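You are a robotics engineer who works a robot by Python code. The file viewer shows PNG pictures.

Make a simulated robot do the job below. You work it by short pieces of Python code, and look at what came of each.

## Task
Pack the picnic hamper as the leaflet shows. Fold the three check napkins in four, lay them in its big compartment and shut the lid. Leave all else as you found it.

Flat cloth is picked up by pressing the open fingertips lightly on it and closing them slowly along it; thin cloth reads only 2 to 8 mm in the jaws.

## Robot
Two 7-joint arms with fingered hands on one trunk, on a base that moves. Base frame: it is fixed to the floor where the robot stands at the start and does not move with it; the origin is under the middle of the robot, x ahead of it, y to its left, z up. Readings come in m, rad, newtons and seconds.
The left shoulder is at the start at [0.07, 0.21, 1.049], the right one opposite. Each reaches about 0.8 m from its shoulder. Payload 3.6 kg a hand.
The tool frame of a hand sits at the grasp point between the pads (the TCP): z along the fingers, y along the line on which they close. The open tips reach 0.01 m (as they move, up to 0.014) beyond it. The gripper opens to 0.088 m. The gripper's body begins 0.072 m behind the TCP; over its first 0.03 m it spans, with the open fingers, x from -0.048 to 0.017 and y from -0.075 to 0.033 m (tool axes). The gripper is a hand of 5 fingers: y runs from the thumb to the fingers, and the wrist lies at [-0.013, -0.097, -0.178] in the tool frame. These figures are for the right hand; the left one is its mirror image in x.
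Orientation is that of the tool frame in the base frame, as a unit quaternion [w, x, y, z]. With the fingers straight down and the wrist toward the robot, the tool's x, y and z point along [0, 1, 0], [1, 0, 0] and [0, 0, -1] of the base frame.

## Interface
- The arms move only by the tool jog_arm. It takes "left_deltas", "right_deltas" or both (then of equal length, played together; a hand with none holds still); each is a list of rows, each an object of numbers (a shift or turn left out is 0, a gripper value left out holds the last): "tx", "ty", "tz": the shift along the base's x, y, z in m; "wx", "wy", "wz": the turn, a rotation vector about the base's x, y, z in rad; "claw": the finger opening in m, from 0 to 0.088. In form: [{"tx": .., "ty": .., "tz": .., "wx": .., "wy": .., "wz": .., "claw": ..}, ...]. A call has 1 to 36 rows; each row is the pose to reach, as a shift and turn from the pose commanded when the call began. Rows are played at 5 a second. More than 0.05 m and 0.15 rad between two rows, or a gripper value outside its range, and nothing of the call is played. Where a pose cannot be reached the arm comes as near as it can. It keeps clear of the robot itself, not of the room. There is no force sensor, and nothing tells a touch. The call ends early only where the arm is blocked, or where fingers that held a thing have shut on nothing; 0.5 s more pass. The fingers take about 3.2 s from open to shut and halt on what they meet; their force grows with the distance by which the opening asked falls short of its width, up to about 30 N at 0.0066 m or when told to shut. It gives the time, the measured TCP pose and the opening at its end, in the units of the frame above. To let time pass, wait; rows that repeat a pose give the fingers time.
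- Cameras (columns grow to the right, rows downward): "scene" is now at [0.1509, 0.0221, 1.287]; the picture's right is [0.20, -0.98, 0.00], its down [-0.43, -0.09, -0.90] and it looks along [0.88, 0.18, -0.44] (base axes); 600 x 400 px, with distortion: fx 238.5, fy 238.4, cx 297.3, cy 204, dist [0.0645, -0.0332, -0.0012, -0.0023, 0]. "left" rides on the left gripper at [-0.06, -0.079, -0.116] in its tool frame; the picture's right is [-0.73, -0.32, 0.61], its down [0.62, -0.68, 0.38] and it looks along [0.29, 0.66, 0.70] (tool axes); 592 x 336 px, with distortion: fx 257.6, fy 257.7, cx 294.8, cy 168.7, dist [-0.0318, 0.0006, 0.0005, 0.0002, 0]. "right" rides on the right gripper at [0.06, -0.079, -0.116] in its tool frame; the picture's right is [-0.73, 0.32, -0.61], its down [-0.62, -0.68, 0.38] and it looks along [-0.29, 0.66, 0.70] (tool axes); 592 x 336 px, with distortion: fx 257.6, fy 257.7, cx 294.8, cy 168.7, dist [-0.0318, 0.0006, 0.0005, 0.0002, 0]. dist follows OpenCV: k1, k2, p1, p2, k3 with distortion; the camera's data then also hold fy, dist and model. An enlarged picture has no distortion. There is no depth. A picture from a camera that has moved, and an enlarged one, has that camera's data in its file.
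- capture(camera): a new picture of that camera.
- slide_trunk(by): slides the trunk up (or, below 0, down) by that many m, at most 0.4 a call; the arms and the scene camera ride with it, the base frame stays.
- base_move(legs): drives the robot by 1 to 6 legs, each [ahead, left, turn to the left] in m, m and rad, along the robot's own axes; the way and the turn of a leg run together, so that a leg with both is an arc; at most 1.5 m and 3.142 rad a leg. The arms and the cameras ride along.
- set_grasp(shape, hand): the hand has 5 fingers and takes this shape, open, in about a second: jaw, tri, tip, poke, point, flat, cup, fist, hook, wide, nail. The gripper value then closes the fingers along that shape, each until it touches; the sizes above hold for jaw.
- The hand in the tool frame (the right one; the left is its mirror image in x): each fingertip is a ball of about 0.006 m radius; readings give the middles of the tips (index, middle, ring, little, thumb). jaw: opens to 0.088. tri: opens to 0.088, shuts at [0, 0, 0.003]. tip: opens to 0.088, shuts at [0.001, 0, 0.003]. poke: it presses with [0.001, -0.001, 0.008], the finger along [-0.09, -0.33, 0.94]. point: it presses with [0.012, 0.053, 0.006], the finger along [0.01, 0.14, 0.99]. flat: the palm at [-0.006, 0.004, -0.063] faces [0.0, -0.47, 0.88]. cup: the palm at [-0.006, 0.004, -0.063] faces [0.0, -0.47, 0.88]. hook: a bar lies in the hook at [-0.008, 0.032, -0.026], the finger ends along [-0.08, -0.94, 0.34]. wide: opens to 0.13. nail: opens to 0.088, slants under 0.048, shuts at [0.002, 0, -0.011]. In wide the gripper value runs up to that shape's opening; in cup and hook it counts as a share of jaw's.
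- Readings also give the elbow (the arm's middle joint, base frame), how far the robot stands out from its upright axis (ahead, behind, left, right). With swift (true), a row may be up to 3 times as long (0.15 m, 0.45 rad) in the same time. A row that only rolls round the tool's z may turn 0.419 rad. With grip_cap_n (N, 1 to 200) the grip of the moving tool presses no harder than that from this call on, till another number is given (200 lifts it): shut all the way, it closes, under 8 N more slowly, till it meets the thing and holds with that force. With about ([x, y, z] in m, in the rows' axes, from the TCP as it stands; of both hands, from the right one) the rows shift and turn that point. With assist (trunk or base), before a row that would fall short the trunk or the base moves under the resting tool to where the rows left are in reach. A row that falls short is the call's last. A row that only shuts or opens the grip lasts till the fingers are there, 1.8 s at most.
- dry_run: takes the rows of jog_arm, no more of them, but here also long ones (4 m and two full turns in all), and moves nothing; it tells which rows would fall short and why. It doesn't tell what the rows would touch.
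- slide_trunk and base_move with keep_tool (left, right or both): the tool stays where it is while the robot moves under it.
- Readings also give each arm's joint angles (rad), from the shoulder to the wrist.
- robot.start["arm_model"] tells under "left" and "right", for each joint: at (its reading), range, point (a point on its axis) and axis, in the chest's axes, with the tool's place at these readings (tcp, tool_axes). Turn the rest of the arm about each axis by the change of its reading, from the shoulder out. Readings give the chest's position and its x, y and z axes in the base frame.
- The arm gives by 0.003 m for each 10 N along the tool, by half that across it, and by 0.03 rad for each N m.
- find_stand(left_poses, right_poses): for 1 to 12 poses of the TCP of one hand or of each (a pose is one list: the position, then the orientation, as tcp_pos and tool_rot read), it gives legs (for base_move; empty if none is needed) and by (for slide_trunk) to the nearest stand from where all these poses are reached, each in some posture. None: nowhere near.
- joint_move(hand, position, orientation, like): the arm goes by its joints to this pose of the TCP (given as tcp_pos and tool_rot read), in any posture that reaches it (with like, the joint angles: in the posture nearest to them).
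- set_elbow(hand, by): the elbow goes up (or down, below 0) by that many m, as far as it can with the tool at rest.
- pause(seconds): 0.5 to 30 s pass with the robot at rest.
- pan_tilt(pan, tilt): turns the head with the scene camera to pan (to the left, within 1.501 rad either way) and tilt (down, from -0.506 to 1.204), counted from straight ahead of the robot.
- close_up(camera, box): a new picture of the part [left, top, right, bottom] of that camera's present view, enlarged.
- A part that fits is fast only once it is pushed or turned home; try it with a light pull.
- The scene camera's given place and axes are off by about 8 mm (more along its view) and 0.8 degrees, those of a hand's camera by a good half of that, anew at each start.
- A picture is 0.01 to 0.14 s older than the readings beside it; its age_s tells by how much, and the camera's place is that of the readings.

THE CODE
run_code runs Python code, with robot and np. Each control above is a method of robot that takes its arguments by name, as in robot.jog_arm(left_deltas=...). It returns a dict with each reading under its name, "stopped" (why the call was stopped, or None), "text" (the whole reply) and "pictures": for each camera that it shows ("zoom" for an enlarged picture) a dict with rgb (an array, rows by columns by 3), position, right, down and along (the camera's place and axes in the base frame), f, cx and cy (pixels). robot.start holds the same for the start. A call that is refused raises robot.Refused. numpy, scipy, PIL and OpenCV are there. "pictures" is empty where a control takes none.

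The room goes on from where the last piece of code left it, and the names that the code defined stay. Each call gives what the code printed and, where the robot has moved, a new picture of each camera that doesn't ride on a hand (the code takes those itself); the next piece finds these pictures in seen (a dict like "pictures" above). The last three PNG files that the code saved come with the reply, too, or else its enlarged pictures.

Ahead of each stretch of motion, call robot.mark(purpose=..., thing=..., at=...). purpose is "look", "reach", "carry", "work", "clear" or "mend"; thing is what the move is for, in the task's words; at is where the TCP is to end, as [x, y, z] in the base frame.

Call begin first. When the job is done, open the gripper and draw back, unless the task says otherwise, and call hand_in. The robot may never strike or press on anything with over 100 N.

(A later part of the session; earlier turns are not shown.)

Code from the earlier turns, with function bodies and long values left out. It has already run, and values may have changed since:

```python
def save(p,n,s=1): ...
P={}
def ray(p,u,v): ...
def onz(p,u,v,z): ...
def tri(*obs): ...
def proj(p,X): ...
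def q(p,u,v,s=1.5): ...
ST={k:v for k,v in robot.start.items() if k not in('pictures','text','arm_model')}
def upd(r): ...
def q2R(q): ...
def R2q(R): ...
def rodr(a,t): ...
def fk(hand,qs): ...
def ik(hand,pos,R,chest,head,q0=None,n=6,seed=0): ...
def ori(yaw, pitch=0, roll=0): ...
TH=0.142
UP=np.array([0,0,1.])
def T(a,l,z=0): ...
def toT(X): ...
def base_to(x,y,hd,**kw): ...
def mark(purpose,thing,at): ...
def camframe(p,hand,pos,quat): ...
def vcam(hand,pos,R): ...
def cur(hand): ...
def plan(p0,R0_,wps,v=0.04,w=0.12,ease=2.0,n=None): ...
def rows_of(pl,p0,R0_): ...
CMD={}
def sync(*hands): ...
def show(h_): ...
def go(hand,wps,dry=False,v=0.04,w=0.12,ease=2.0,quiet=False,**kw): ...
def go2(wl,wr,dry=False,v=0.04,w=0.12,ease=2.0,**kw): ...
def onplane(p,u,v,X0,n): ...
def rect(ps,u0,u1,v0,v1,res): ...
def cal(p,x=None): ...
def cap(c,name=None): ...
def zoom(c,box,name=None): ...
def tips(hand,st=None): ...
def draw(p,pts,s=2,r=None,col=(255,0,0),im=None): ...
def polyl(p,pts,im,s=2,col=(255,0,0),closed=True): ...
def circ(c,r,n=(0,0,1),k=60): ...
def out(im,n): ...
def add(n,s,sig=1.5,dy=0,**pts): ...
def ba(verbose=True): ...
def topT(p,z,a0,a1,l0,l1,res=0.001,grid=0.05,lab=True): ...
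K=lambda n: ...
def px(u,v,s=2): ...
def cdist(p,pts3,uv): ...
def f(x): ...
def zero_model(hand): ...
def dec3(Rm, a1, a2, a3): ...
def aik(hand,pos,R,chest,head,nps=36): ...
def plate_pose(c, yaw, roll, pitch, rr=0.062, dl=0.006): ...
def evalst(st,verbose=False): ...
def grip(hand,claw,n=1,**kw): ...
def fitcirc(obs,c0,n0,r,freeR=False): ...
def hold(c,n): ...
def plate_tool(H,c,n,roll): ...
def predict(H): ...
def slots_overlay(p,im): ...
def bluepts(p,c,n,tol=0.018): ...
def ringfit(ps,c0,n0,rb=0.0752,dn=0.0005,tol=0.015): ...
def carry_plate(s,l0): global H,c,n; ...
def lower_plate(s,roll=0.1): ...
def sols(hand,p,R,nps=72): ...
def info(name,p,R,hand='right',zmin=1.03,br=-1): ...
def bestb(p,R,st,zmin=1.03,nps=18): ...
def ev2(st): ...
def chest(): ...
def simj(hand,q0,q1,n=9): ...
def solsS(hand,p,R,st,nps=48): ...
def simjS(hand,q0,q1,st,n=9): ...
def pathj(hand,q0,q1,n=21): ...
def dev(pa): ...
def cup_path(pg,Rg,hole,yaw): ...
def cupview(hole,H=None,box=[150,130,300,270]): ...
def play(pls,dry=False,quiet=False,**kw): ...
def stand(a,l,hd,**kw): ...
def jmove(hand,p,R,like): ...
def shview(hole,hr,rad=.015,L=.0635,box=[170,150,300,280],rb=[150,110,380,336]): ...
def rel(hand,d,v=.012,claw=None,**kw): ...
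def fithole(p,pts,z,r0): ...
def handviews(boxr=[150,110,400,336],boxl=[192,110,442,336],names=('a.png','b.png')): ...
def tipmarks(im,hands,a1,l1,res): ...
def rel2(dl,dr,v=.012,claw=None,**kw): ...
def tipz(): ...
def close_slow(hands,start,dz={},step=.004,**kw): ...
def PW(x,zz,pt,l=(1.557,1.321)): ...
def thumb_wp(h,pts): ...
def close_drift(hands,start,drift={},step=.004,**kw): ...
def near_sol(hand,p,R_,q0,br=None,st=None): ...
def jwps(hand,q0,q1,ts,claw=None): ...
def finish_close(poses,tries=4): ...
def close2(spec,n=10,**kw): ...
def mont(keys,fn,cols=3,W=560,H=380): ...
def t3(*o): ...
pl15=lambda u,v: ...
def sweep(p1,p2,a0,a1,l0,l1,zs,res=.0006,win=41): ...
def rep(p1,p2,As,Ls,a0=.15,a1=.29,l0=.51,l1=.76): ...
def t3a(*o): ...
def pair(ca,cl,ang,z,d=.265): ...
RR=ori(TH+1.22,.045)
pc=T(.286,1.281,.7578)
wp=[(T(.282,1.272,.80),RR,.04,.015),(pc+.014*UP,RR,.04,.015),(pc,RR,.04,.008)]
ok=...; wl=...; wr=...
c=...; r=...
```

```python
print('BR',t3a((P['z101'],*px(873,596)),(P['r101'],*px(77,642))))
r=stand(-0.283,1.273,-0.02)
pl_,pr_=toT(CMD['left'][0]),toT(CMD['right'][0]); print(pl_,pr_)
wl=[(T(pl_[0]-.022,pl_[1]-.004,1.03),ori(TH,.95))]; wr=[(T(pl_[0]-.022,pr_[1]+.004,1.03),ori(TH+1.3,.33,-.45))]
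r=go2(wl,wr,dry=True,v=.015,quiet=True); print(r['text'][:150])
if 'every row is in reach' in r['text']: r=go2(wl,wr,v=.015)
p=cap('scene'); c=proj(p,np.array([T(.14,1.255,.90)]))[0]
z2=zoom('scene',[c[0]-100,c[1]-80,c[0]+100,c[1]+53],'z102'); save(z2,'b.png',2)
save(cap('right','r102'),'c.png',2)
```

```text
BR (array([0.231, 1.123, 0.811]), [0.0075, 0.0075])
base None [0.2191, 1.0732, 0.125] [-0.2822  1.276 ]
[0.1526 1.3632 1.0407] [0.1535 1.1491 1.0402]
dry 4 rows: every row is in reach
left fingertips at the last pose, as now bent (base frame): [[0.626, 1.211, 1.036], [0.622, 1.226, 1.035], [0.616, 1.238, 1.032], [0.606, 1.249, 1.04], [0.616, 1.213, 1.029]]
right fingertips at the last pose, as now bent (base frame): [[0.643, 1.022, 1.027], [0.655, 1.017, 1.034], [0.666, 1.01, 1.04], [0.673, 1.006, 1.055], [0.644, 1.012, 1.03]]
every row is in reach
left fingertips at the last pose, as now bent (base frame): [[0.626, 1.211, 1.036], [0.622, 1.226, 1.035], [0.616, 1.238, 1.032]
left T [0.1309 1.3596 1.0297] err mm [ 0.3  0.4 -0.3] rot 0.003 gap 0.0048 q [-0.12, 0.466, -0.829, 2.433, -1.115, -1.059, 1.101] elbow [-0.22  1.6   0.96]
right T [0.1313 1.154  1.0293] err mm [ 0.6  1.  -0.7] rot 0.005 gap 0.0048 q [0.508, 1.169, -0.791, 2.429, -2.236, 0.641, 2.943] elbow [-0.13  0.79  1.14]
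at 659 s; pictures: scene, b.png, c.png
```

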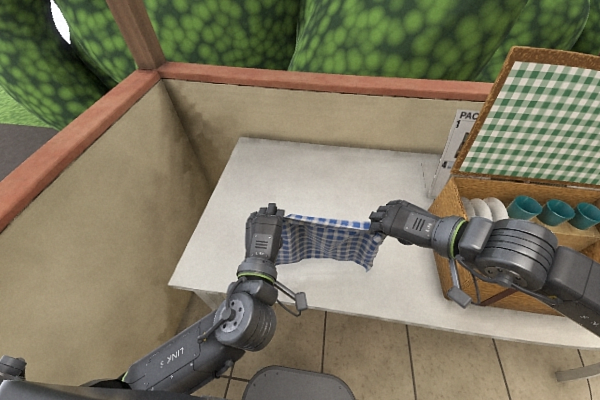

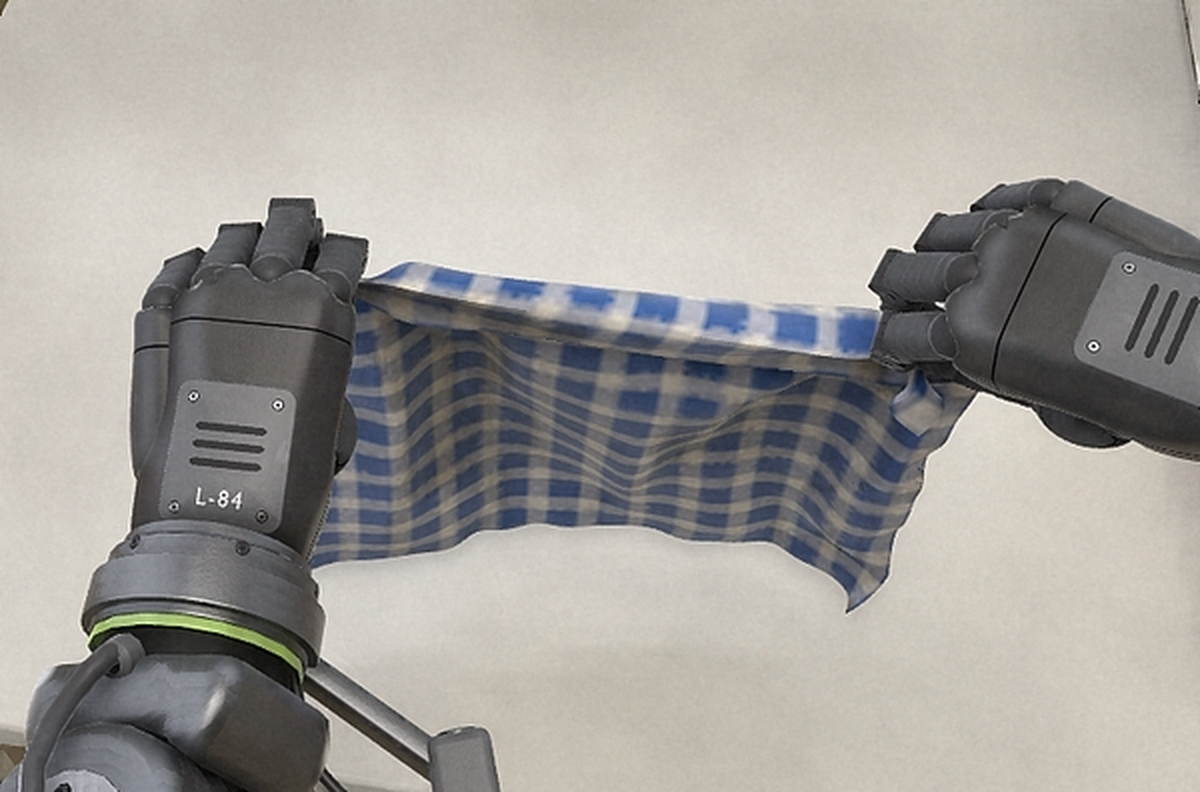

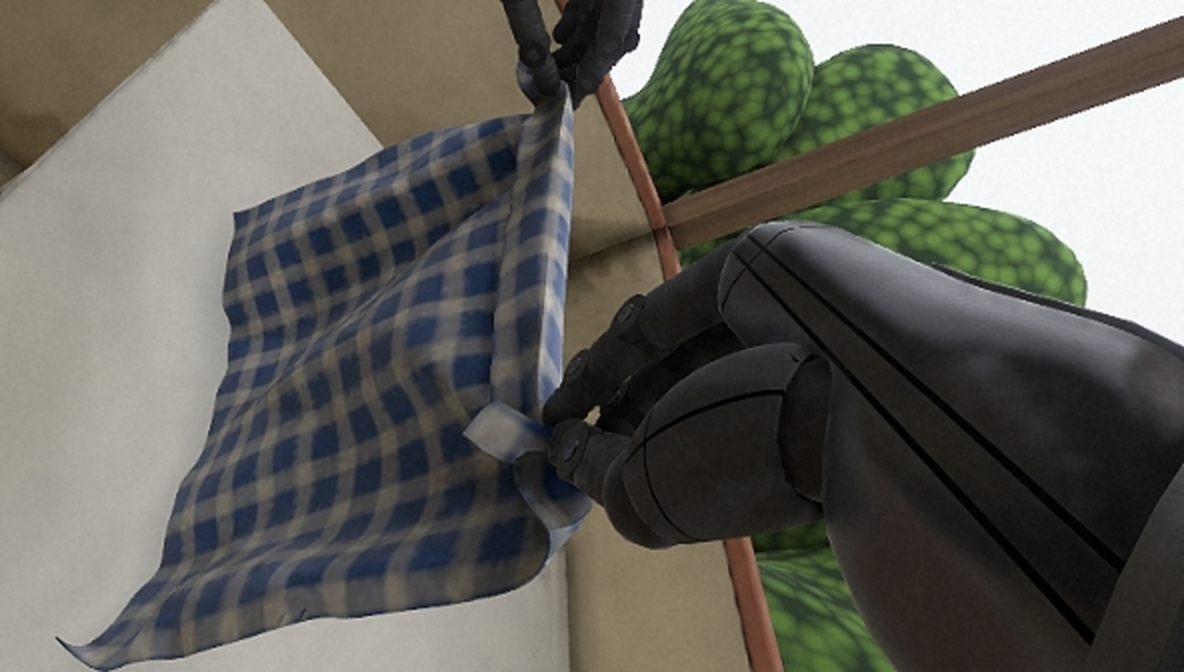

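```python
ll,lr=1.359,1.154
pts=[(.142,1.006,.93,-.45),(.19,.985,.86,-.43),(.24,.958,.76,-.4),(.29,.918,.64,-.36),(.328,.877,.52,-.32),(.345,.856,.46,-.3)]
wl=[(T(a_,ll,z_),ori(TH+.03,pt)) for a_,z_,pt,ro in pts]; wr=[(T(a_,lr,z_),ori(TH+1.33,.3,ro)) for a_,z_,pt,ro in pts]
r=go2(wl,wr,dry=True,v=.025,quiet=True); print(r['text'][:200])
if 'every row is in reach' in r['text']:
    mark('work','blue check napkin (lay the lower half flat)',wr[-1][0])
    r=go2(wl,wr,v=.025)
    p=cap('scene'); c=proj(p,np.array([T(.26,1.255,.78)]))[0]
    z2=zoom('scene',[c[0]-72,c[1]-52,c[0]+72,c[1]+44],'z103'); save(z2,'b.png',2)
    out(tipmarks(topT(z2,0.754,0.12,0.42,1.06,1.46,res=0.0004,grid=0.025),['left','right'],.42,1.46,.0004),'c.png')
    save(cap('right','r103'),'a.png',2)
```

```text
dry 14 rows: every row is in reach
left fingertips at the last pose, as now bent (base frame): [[0.84, 1.242, 0.857], [0.836, 1.256, 0.857], [0.828, 1.268, 0.857], [0.822, 1.279, 0.867], [0.828, 1.243, 0.855]]
right fingertips at the last pose, as now bent (base frame): [[0.854, 1.054, 0.854], [0.867, 1.048, 0.858], [0.88, 1.042, 0.863], [0.888, 1.039, 0.876], [0.857, 1.044, 0.857]]
every row is in reach
left fingertips at the last pose, as now bent (base frame): [[0.84, 1.242, 0.857], [0.836, 1.256, 0.857], [0.828, 1.268, 0.857], [0.822, 1.279, 0.867], [0.828, 1.243, 0.855]]
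rig
left T [0.3452 1.36   0.8558] err mm [ 0.   1.1 -0.2] rot 0.006 gap 0.0048 q [0.429, 0.234, -0.709, 1.438, -0.419, -0.843, 1.016] elbow [-0.06  1.54  0.98]
right T [0.3452 1.1557 0.855 ] err mm [-0.   1.7 -1. ] rot 0.003 gap 0.0041 q [0.775, 0.463, -0.878, 1.033, -1.421, 0.757, 1.662] elbow [-0.01  0.95  1.06]
at 662 s; pictures: scene, b.png, c.png, a.png
```

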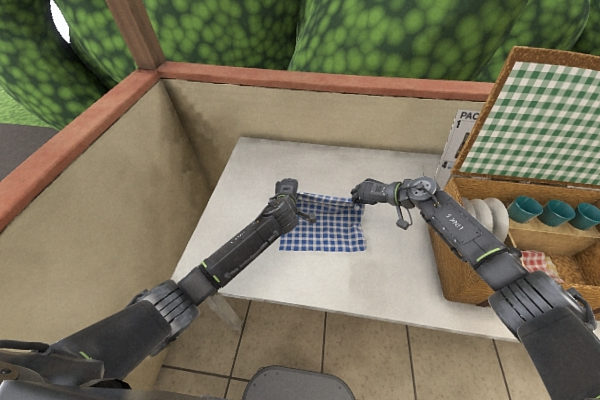

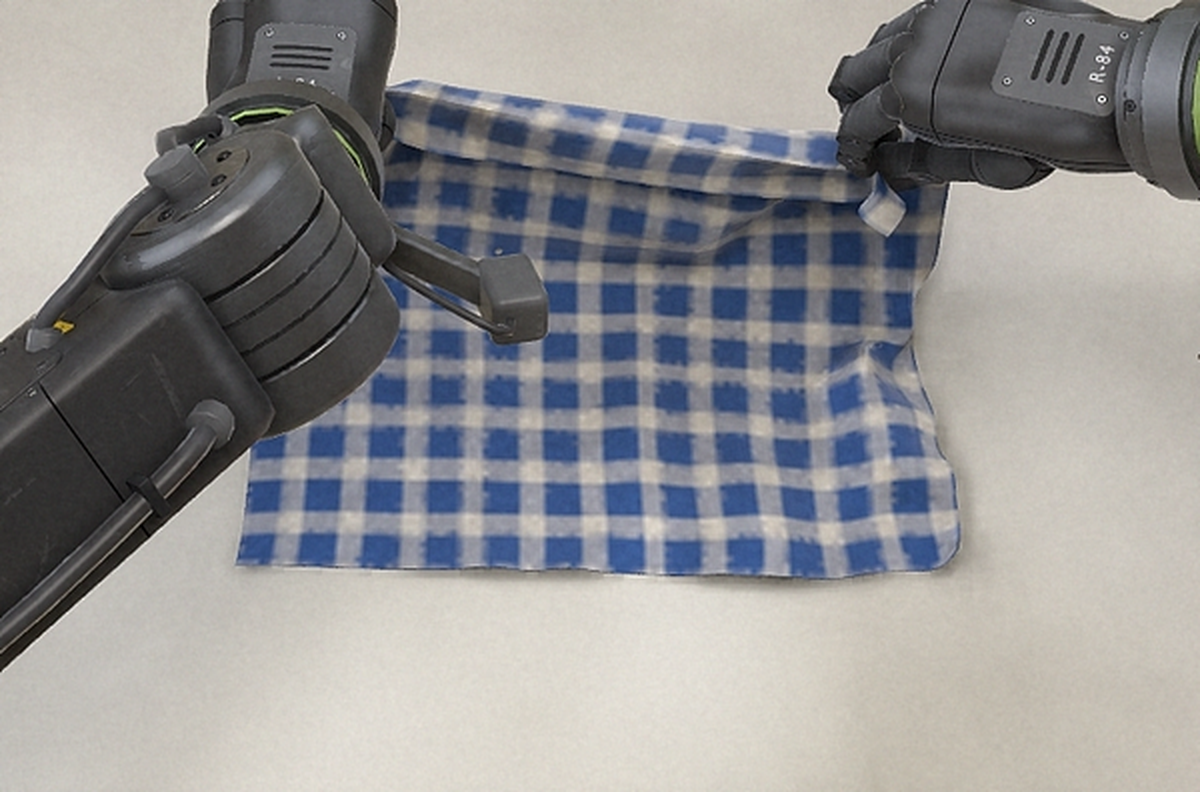

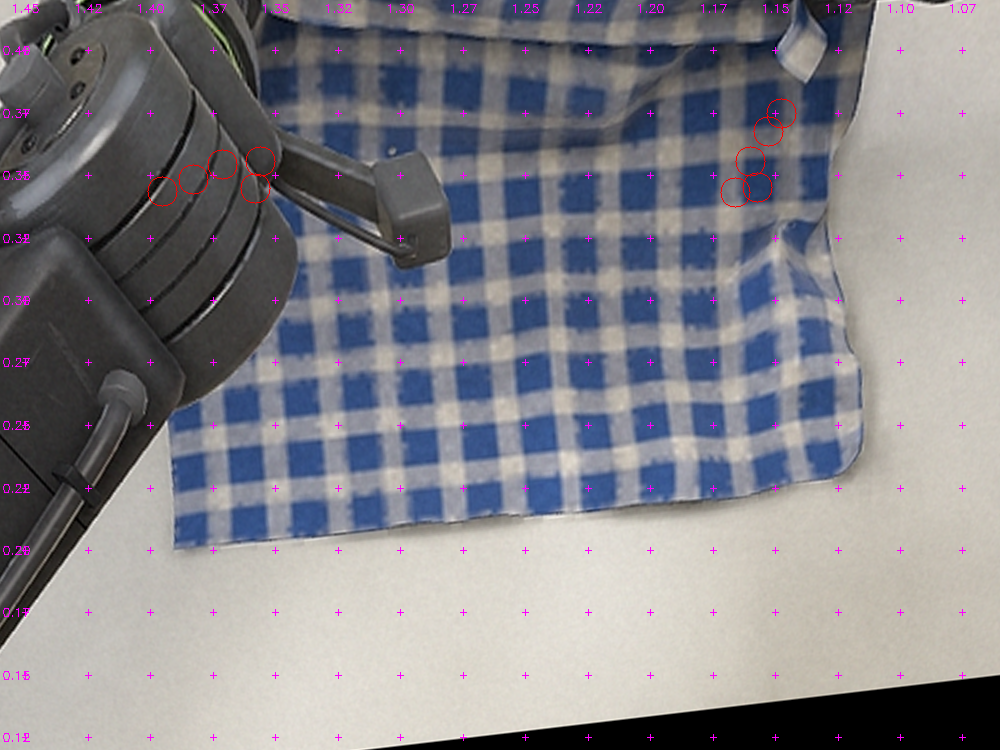

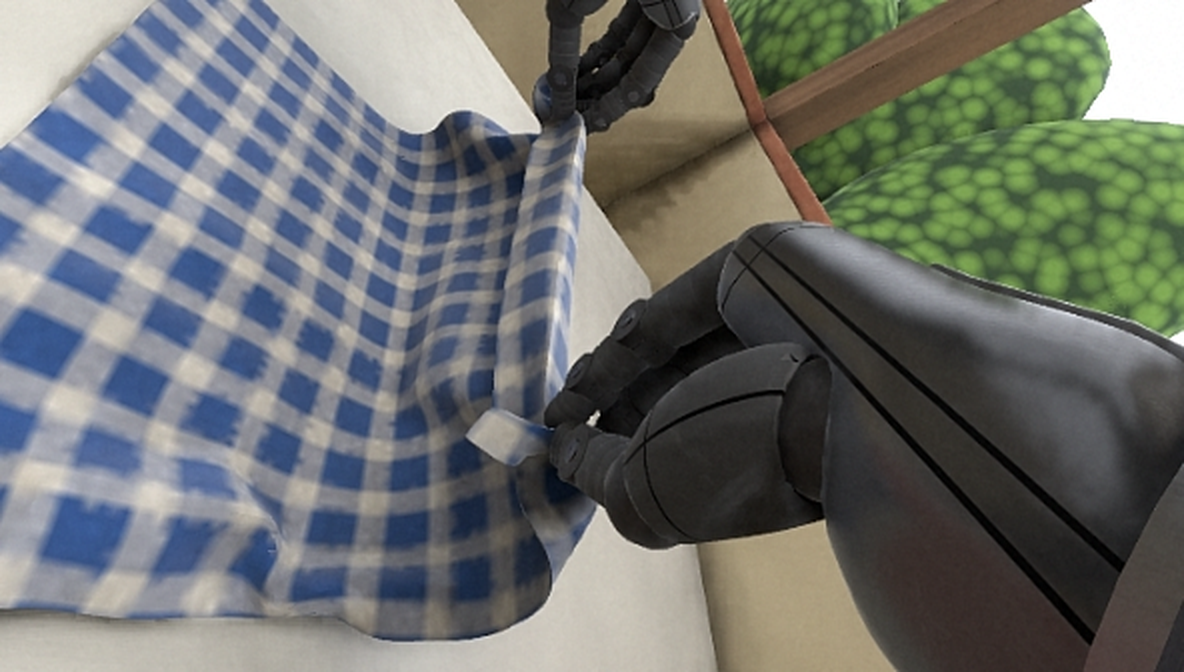

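```python
wl=[(T(.36,1.366,.85),ori(TH+.08,.42))]; wr=[(T(.385,1.161,.85),ori(TH+1.36,.25,-.33))]
wl2=[(T(.335,1.363,.851),ori(TH+.12,.36)),(T(.29,1.359,.837),ori(TH+.17,.26)),(T(.252,1.355,.808),ori(TH+.22,.14)),(T(.232,1.353,.793),ori(TH+.25,.06))]
wr2=[(T(.358,1.158,.851),ori(TH+1.4,.22,-.24)),(T(.313,1.154,.837),ori(TH+1.46,.16,-.06)),(T(.275,1.15,.808),ori(TH+1.53,.1,.1)),(T(.255,1.148,.793),ori(TH+1.58,.08,.2))]
r=go2(wl+wl2,wr+wr2,dry=True,v=.018,quiet=True); print(r['text'][:200])
if 'every row is in reach' in r['text']:
    mark('work','blue check napkin (first fold)',wr2[-1][0])
    r=go2(wl+wl2,wr+wr2,v=.016)
    z2=zoom('scene',[c[0]-69,c[1]-42,c[0]+69,c[1]+50],'z104')
    save(cap('right','r104'),'a.png',2); save(cap('left','l104'),'b.png',2)
    out(tipmarks(topT(P['z104'],0.757,0.16,0.40,1.07,1.45,res=0.0003,grid=0.025),['left','right'],.40,1.45,.0003),'c.png')
```

```text
dry 13 rows: every row is in reach
left fingertips at the last pose, as now bent (base frame): [[0.729, 1.222, 0.789], [0.722, 1.236, 0.79], [0.712, 1.246, 0.792], [0.708, 1.257, 0.803], [0.717, 1.221, 0.793]]
right fingertips at the last pose, as now bent (base frame): [[0.763, 1.032, 0.791], [0.777, 1.032, 0.789], [0.791, 1.031, 0.788], [0.804, 1.035, 0.796], [0.768, 1.025, 0.794]]
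every row is in reach
left fingertips at the last pose, as now bent (base frame): [[0.729, 1.222, 0.789], [0.722, 1.236, 0.79], [0.712, 1.246, 0.792], [0.708, 1.257, 0.803], [0.717, 1.221, 0.793]]
rig
left T [0.232  1.3546 0.7926] err mm [-0.2  1.6 -0.4] rot 0.001 gap 0.0048 q [0.26, 0.173, -0.674, 1.593, -0.284, -1.272, 0.993] elbow [-0.11  1.52  0.96]
right T [0.2565 1.1492 0.7921] err mm [ 1.3  1.4 -0.9] rot 0.004 gap 0.0037 q [0.949, 0.227, -1.049, 0.459, -1.381, 1.333, 1.543] elbow [0.04 1.02 1.08]
at 666 s; pictures: scene, a.png, b.png, c.png
```

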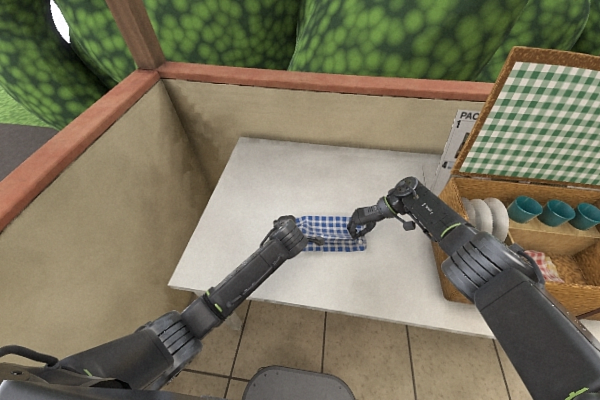

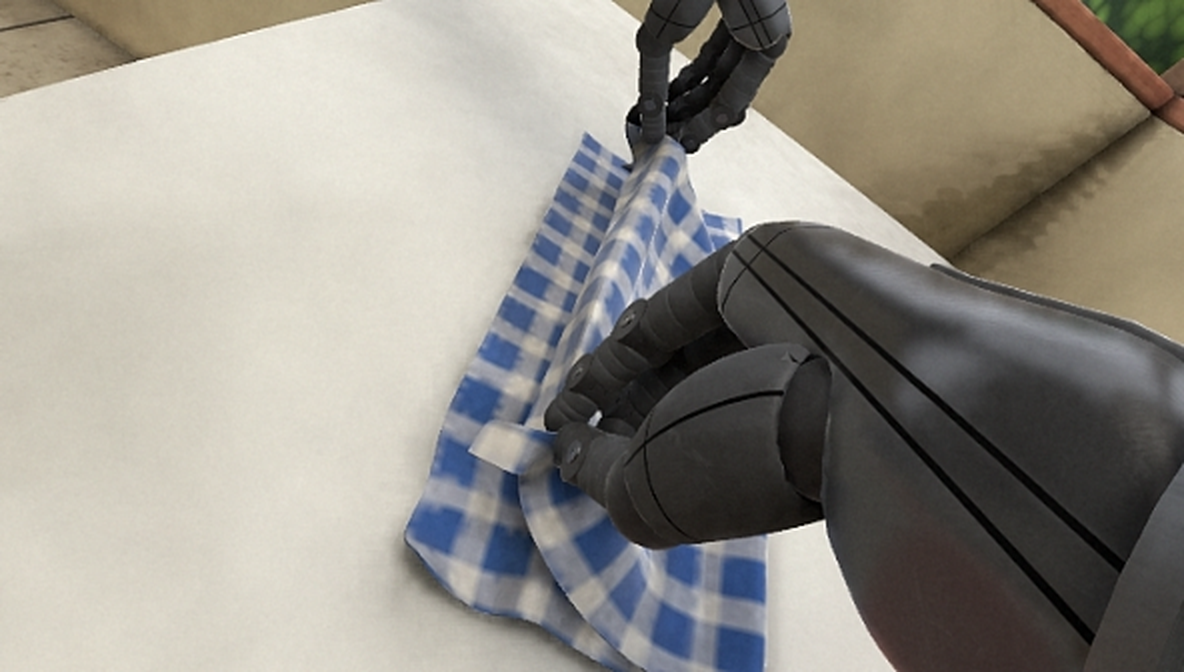

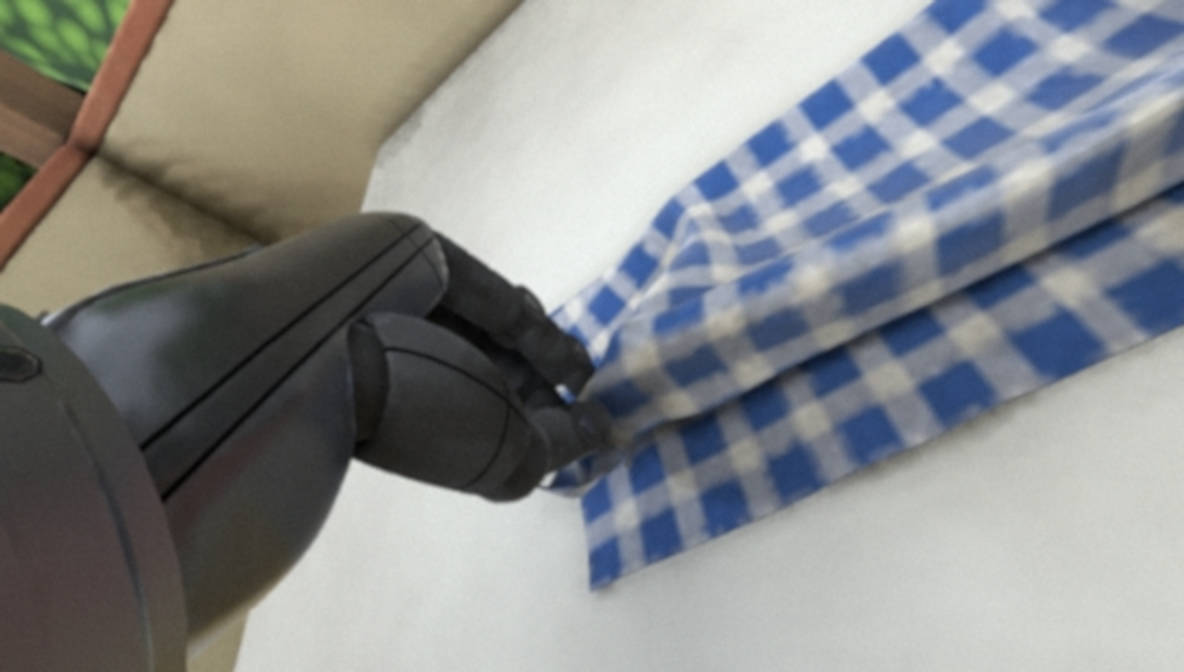

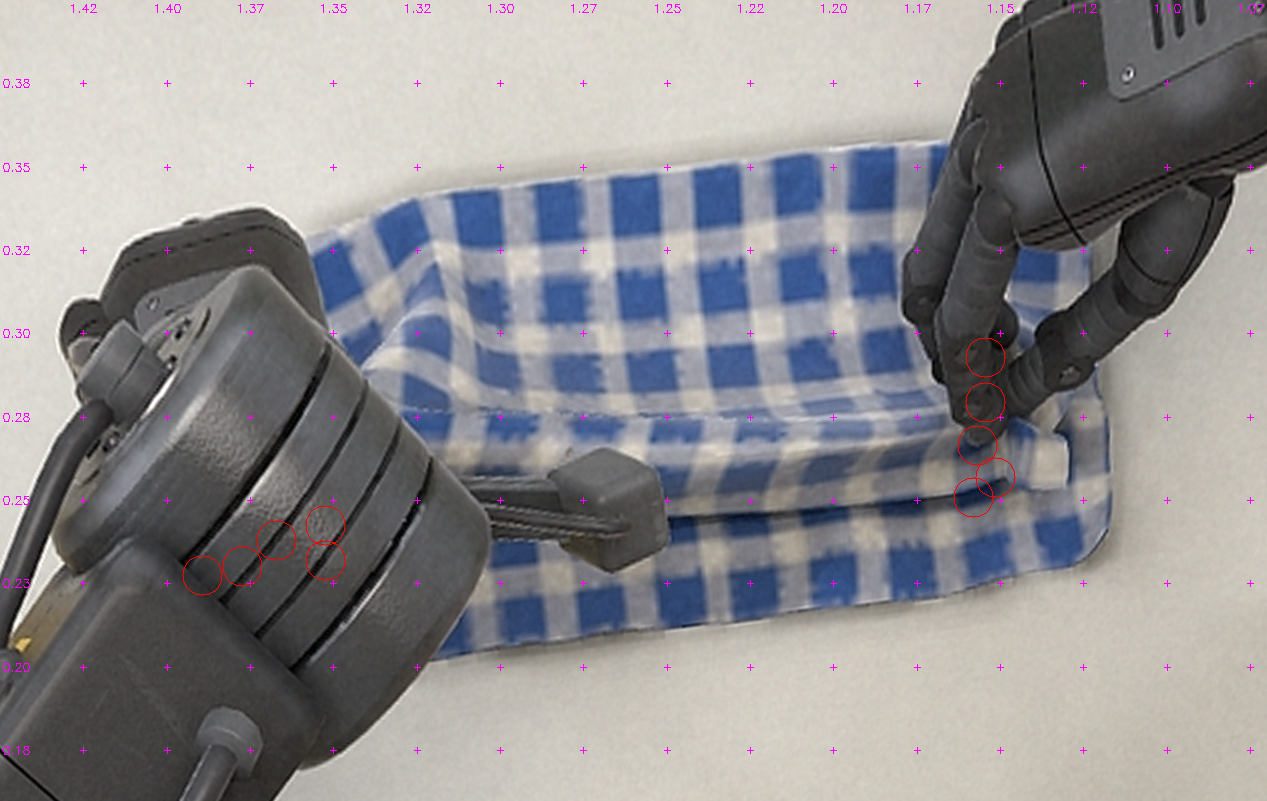

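```python
RLc,RRc=CMD['left'][1],CMD['right'][1]
wl=[(T(.206,1.351,.792),ori(TH+.25,0)),(T(.204,1.351,.784),ori(TH+.25,-.02)),(T(.213,1.352,.774),ori(TH+.25,-.02)),(T(.225,1.353,.768),ori(TH+.25,0))]
wr=[(T(.229,1.146,.792),RRc),(T(.227,1.146,.784),RRc),(T(.236,1.147,.775),ori(TH+1.58,.06,.17)),(T(.248,1.148,.77),ori(TH+1.58,.05,.12))]
r=go2(wl,wr,dry=True,v=.01,quiet=True); print(r['text'][:200])
if 'every row is in reach' in r['text']:
    r=go2(wl,wr,v=.01)
    save(cap('right','r105'),'a.png',2); save(cap('left','l105'),'b.png',2)
    z2=zoom('scene',[c[0]-69,c[1]-42,c[0]+69,c[1]+50],'z105')
    out(tipmarks(topT(P['z105'],0.757,0.16,0.40,1.07,1.45,res=0.0003,grid=0.025),['left','right'],.40,1.45,.0003),'c.png')
```

```text
dry 9 rows: every row is in reach
left fingertips at the last pose, as now bent (base frame): [[0.722, 1.221, 0.764], [0.715, 1.235, 0.765], [0.705, 1.245, 0.767], [0.702, 1.256, 0.778], [0.71, 1.22, 0.768]]
right fingertips at the last pose, as now bent (base frame): [[0.756, 1.031, 0.767], [0.771, 1.031, 0.766], [0.785, 1.03, 0.767], [0.797, 1.034, 0.775], [0.762, 1.025, 0.77]]
every row is in reach
left fingertips at the last pose, as now bent (base frame): [[0.722, 1.221, 0.764], [0.715, 1.235, 0.765], [0.705, 1.245, 0.767], [0.702, 1.256, 0.778], [0.71, 1.22, 0.768]]
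righ
left T [0.2251 1.3541 0.7674] err mm [-0.1  1.1 -0.6] rot 0.007 gap 0.0048 q [0.257, 0.155, -0.66, 1.518, -0.248, -1.244, 0.981] elbow [-0.11  1.51  0.96]
right T [0.2485 1.1489 0.7695] err mm [ 0.4  1.  -0.5] rot 0.005 gap 0.0037 q [0.881, 0.312, -1.121, 0.651, -1.368, 1.192, 1.58] elbow [0.02 0.99 1.07]
at 668 s; pictures: scene, a.png, b.png, c.png
```

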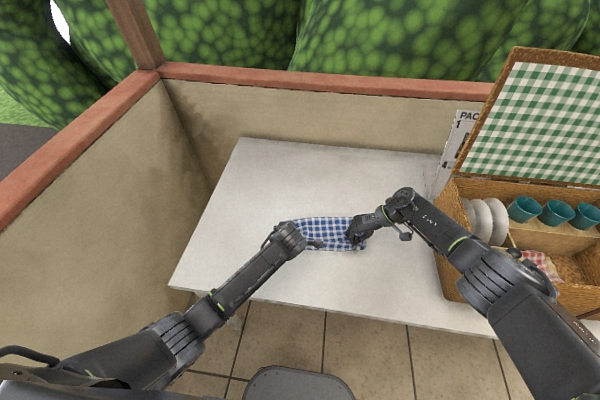

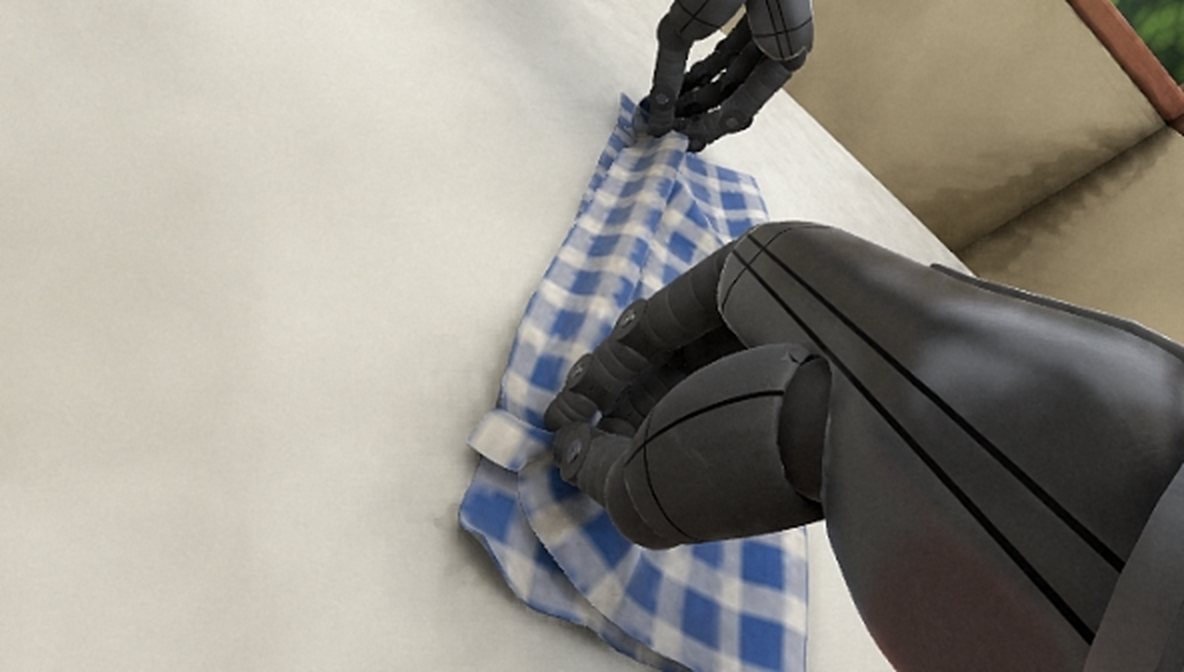

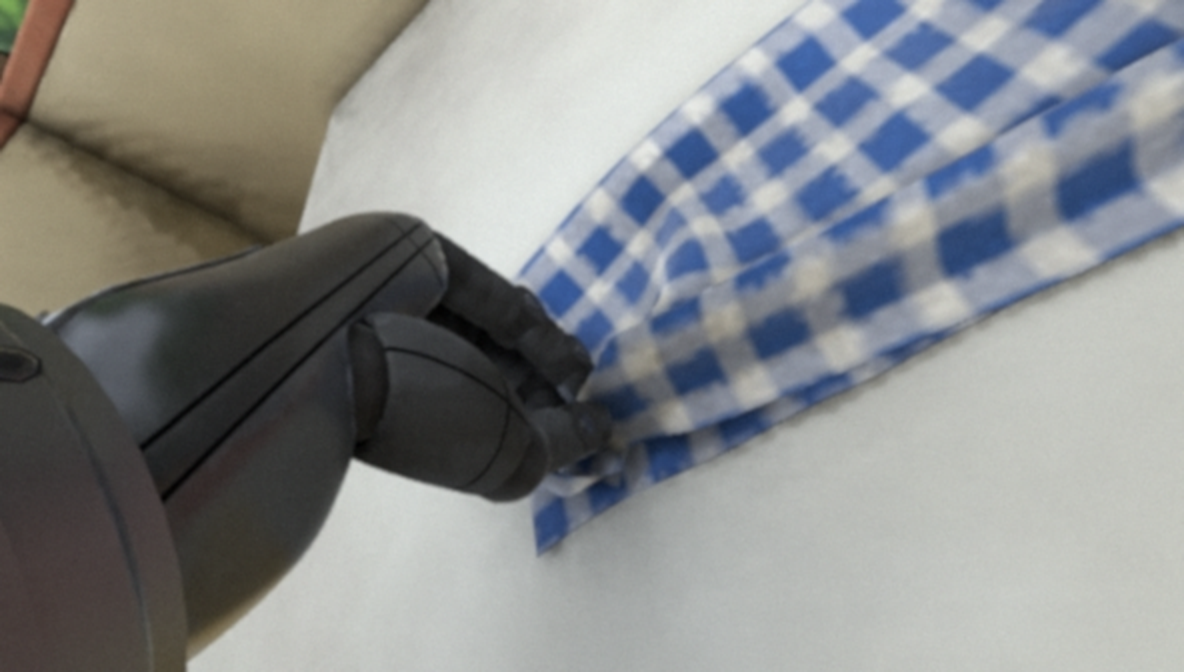

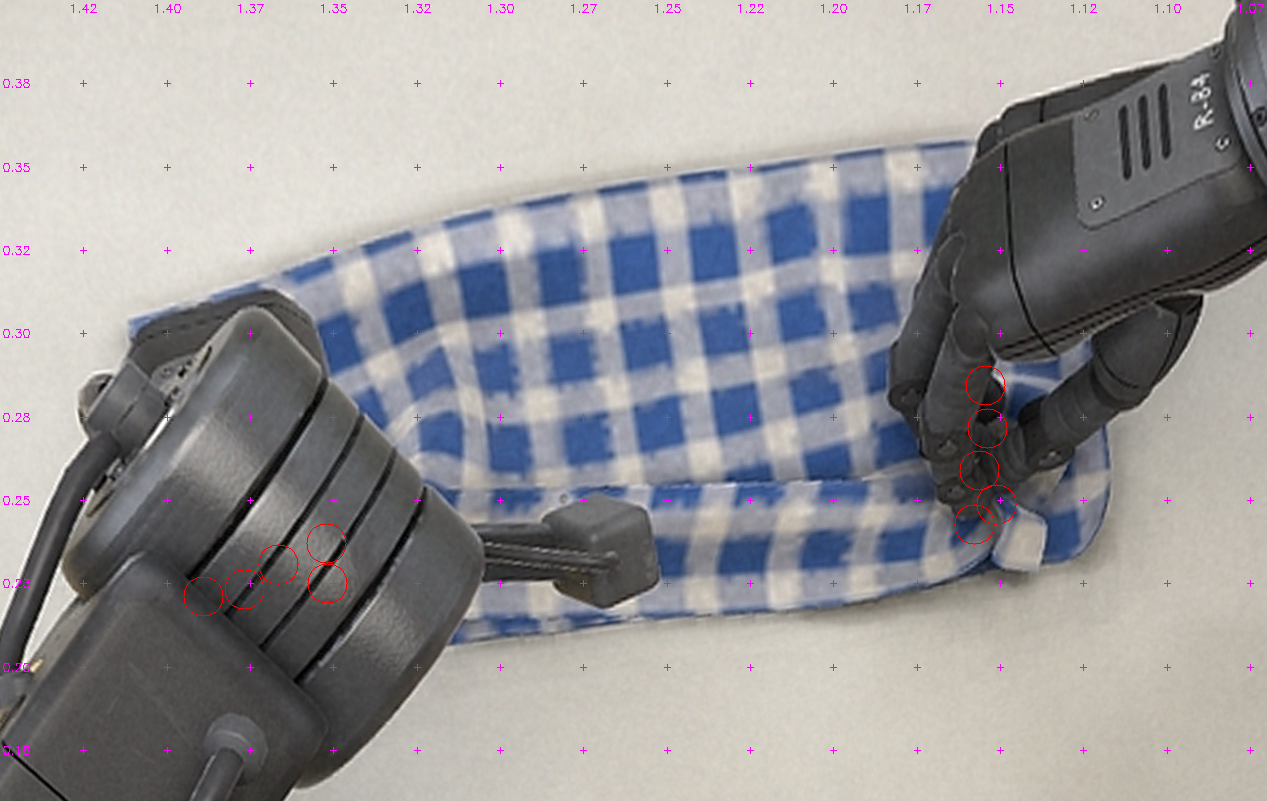

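```python
import inspect, linecache
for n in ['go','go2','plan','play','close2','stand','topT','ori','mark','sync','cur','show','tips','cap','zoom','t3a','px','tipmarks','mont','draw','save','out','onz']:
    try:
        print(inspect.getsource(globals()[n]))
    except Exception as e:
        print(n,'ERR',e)
upd()
show('left');show('right')
```

```text
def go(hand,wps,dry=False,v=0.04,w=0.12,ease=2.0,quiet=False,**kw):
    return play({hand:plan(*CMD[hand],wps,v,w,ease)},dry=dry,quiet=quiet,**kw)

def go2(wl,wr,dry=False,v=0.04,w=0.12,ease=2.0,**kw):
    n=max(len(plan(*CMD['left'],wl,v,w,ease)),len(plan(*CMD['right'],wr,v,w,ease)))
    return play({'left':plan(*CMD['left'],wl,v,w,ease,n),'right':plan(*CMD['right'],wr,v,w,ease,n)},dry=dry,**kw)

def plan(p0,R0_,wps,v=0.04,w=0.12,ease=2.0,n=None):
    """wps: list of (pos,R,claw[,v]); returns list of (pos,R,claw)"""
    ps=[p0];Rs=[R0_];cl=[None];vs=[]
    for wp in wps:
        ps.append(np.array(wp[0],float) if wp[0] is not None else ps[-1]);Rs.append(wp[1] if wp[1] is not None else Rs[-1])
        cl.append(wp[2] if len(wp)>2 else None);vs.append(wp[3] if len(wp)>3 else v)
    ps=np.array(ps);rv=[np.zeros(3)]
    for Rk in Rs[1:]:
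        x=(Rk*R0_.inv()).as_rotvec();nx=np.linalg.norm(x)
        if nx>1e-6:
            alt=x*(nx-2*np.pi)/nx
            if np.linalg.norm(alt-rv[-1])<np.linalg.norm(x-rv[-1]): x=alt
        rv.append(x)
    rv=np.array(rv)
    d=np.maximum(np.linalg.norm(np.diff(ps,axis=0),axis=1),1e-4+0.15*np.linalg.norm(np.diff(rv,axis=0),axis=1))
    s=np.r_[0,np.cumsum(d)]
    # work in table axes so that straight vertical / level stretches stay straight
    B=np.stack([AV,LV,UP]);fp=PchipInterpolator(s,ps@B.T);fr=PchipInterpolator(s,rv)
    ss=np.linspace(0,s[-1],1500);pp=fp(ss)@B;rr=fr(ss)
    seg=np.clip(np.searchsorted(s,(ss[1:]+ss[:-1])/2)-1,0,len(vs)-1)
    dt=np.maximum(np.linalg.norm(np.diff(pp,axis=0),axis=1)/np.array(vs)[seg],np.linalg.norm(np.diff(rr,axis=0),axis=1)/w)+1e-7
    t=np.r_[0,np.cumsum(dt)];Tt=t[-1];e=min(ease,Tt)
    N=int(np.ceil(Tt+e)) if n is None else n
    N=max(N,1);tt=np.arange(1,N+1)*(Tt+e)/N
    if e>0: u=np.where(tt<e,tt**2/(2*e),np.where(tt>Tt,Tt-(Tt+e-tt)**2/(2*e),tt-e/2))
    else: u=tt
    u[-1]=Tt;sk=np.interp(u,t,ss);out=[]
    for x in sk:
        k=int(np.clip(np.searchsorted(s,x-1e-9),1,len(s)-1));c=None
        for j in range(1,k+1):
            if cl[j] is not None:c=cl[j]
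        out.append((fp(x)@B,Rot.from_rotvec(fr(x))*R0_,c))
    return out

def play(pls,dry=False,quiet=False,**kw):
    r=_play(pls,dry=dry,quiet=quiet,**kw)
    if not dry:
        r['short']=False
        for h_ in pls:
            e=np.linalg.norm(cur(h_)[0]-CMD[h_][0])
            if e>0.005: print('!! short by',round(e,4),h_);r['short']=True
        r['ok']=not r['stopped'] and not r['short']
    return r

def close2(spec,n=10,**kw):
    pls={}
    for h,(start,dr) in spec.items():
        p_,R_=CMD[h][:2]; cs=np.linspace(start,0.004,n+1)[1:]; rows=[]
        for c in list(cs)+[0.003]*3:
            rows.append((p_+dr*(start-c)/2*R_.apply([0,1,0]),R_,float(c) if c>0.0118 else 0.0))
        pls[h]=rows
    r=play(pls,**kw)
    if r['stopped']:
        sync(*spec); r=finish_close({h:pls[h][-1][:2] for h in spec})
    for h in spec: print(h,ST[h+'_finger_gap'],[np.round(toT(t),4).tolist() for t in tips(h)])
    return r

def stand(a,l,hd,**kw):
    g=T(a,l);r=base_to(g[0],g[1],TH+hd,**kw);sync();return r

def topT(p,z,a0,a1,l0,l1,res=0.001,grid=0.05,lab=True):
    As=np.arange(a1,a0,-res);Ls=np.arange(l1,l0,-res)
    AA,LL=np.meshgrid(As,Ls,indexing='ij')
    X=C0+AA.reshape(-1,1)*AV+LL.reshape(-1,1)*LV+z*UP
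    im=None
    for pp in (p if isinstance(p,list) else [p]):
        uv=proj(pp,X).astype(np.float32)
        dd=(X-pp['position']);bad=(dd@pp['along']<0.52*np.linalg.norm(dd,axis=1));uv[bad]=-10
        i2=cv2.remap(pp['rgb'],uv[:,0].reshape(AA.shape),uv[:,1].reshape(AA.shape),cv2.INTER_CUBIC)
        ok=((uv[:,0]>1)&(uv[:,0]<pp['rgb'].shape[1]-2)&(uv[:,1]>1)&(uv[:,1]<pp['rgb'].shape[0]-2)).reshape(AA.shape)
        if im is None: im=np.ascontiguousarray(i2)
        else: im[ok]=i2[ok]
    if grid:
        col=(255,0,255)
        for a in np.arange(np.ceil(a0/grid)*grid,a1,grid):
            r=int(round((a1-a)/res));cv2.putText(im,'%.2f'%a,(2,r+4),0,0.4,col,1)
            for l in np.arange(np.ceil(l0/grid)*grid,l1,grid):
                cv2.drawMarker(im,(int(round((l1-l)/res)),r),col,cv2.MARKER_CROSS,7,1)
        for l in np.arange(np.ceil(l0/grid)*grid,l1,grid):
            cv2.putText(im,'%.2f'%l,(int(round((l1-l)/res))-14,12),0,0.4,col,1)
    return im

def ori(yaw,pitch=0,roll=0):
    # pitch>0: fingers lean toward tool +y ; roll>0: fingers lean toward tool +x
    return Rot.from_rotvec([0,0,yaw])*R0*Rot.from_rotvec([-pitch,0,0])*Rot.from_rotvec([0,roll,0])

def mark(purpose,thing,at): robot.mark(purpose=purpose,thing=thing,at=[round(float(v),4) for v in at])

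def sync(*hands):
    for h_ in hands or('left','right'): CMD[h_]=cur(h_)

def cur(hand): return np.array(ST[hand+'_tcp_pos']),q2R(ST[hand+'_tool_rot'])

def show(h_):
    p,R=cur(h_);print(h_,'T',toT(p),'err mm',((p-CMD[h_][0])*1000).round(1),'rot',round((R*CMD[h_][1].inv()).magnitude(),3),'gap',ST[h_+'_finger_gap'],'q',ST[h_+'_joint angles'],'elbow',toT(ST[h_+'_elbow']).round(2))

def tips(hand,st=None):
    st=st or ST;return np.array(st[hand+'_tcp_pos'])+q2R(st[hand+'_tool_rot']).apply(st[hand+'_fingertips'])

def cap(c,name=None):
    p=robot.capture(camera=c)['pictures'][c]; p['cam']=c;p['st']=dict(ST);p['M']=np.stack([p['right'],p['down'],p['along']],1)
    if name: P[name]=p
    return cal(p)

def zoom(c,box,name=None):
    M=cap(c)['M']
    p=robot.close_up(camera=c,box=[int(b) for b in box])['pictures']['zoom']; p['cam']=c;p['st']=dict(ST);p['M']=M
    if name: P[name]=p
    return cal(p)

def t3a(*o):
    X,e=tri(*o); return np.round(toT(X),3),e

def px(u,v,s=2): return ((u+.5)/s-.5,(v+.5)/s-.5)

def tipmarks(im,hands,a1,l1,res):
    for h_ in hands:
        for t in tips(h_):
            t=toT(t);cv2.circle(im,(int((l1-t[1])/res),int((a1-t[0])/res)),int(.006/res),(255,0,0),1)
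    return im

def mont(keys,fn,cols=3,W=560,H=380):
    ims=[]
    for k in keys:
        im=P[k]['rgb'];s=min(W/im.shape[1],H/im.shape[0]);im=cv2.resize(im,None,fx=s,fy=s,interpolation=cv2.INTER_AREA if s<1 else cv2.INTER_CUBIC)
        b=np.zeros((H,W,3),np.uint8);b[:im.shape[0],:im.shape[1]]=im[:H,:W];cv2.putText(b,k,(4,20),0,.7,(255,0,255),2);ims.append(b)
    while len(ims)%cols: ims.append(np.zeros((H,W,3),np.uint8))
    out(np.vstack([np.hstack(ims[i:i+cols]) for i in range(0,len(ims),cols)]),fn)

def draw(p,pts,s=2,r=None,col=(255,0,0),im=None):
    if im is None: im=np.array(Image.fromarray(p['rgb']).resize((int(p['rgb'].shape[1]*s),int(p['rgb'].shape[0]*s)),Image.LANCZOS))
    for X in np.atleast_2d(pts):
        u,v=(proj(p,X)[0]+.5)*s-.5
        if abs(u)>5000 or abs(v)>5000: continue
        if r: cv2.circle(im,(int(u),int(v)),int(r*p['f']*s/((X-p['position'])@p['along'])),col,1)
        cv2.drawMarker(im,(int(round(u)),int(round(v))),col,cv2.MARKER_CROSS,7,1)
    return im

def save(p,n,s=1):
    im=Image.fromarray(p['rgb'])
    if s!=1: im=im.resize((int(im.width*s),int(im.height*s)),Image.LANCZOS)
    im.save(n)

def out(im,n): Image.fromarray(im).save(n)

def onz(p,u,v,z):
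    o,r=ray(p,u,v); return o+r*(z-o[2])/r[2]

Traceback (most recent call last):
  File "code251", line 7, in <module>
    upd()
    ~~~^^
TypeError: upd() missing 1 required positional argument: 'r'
at 668 s; pictures: none, as the robot has not moved
```

```python
show('left');show('right')
p=cap('scene','b0');save(p,'s.png',2)
mont([cap('left','bl') and 'bl',cap('right','br') and 'br'],'h.png',cols=2,W=800,H=460)
im=topT(p,0.757,0.08,0.45,1.05,1.5,res=0.0006);out(tipmarks(im,['left','right'],0.45,1.5,0.0006),'t.png')
import linecache
ks=sorted([k for k in linecache.cache if k.startswith('code')],key=lambda s:int(s[4:]))
print(ks[-30:])
```

```text
left T [0.2251 1.3541 0.7674] err mm [-0.1  1.1 -0.6] rot 0.007 gap 0.0048 q [0.257, 0.155, -0.66, 1.518, -0.248, -1.244, 0.981] elbow [-0.11  1.51  0.96]
right T [0.2485 1.1489 0.7695] err mm [ 0.4  1.  -0.5] rot 0.005 gap 0.0037 q [0.881, 0.312, -1.121, 0.651, -1.368, 1.192, 1.58] elbow [0.02 0.99 1.07]
['code223', 'code224', 'code225', 'code226', 'code227', 'code228', 'code229', 'code230', 'code231', 'code232', 'code233', 'code234', 'code235', 'code236', 'code237', 'code238', 'code239', 'code240', 'code241', 'code242', 'code243', 'code244', 'code245', 'code246', 'code247', 'code248', 'code249', 'code250', 'code251', 'code252']
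at 668 s; pictures: s.png, h.png, t.png
```

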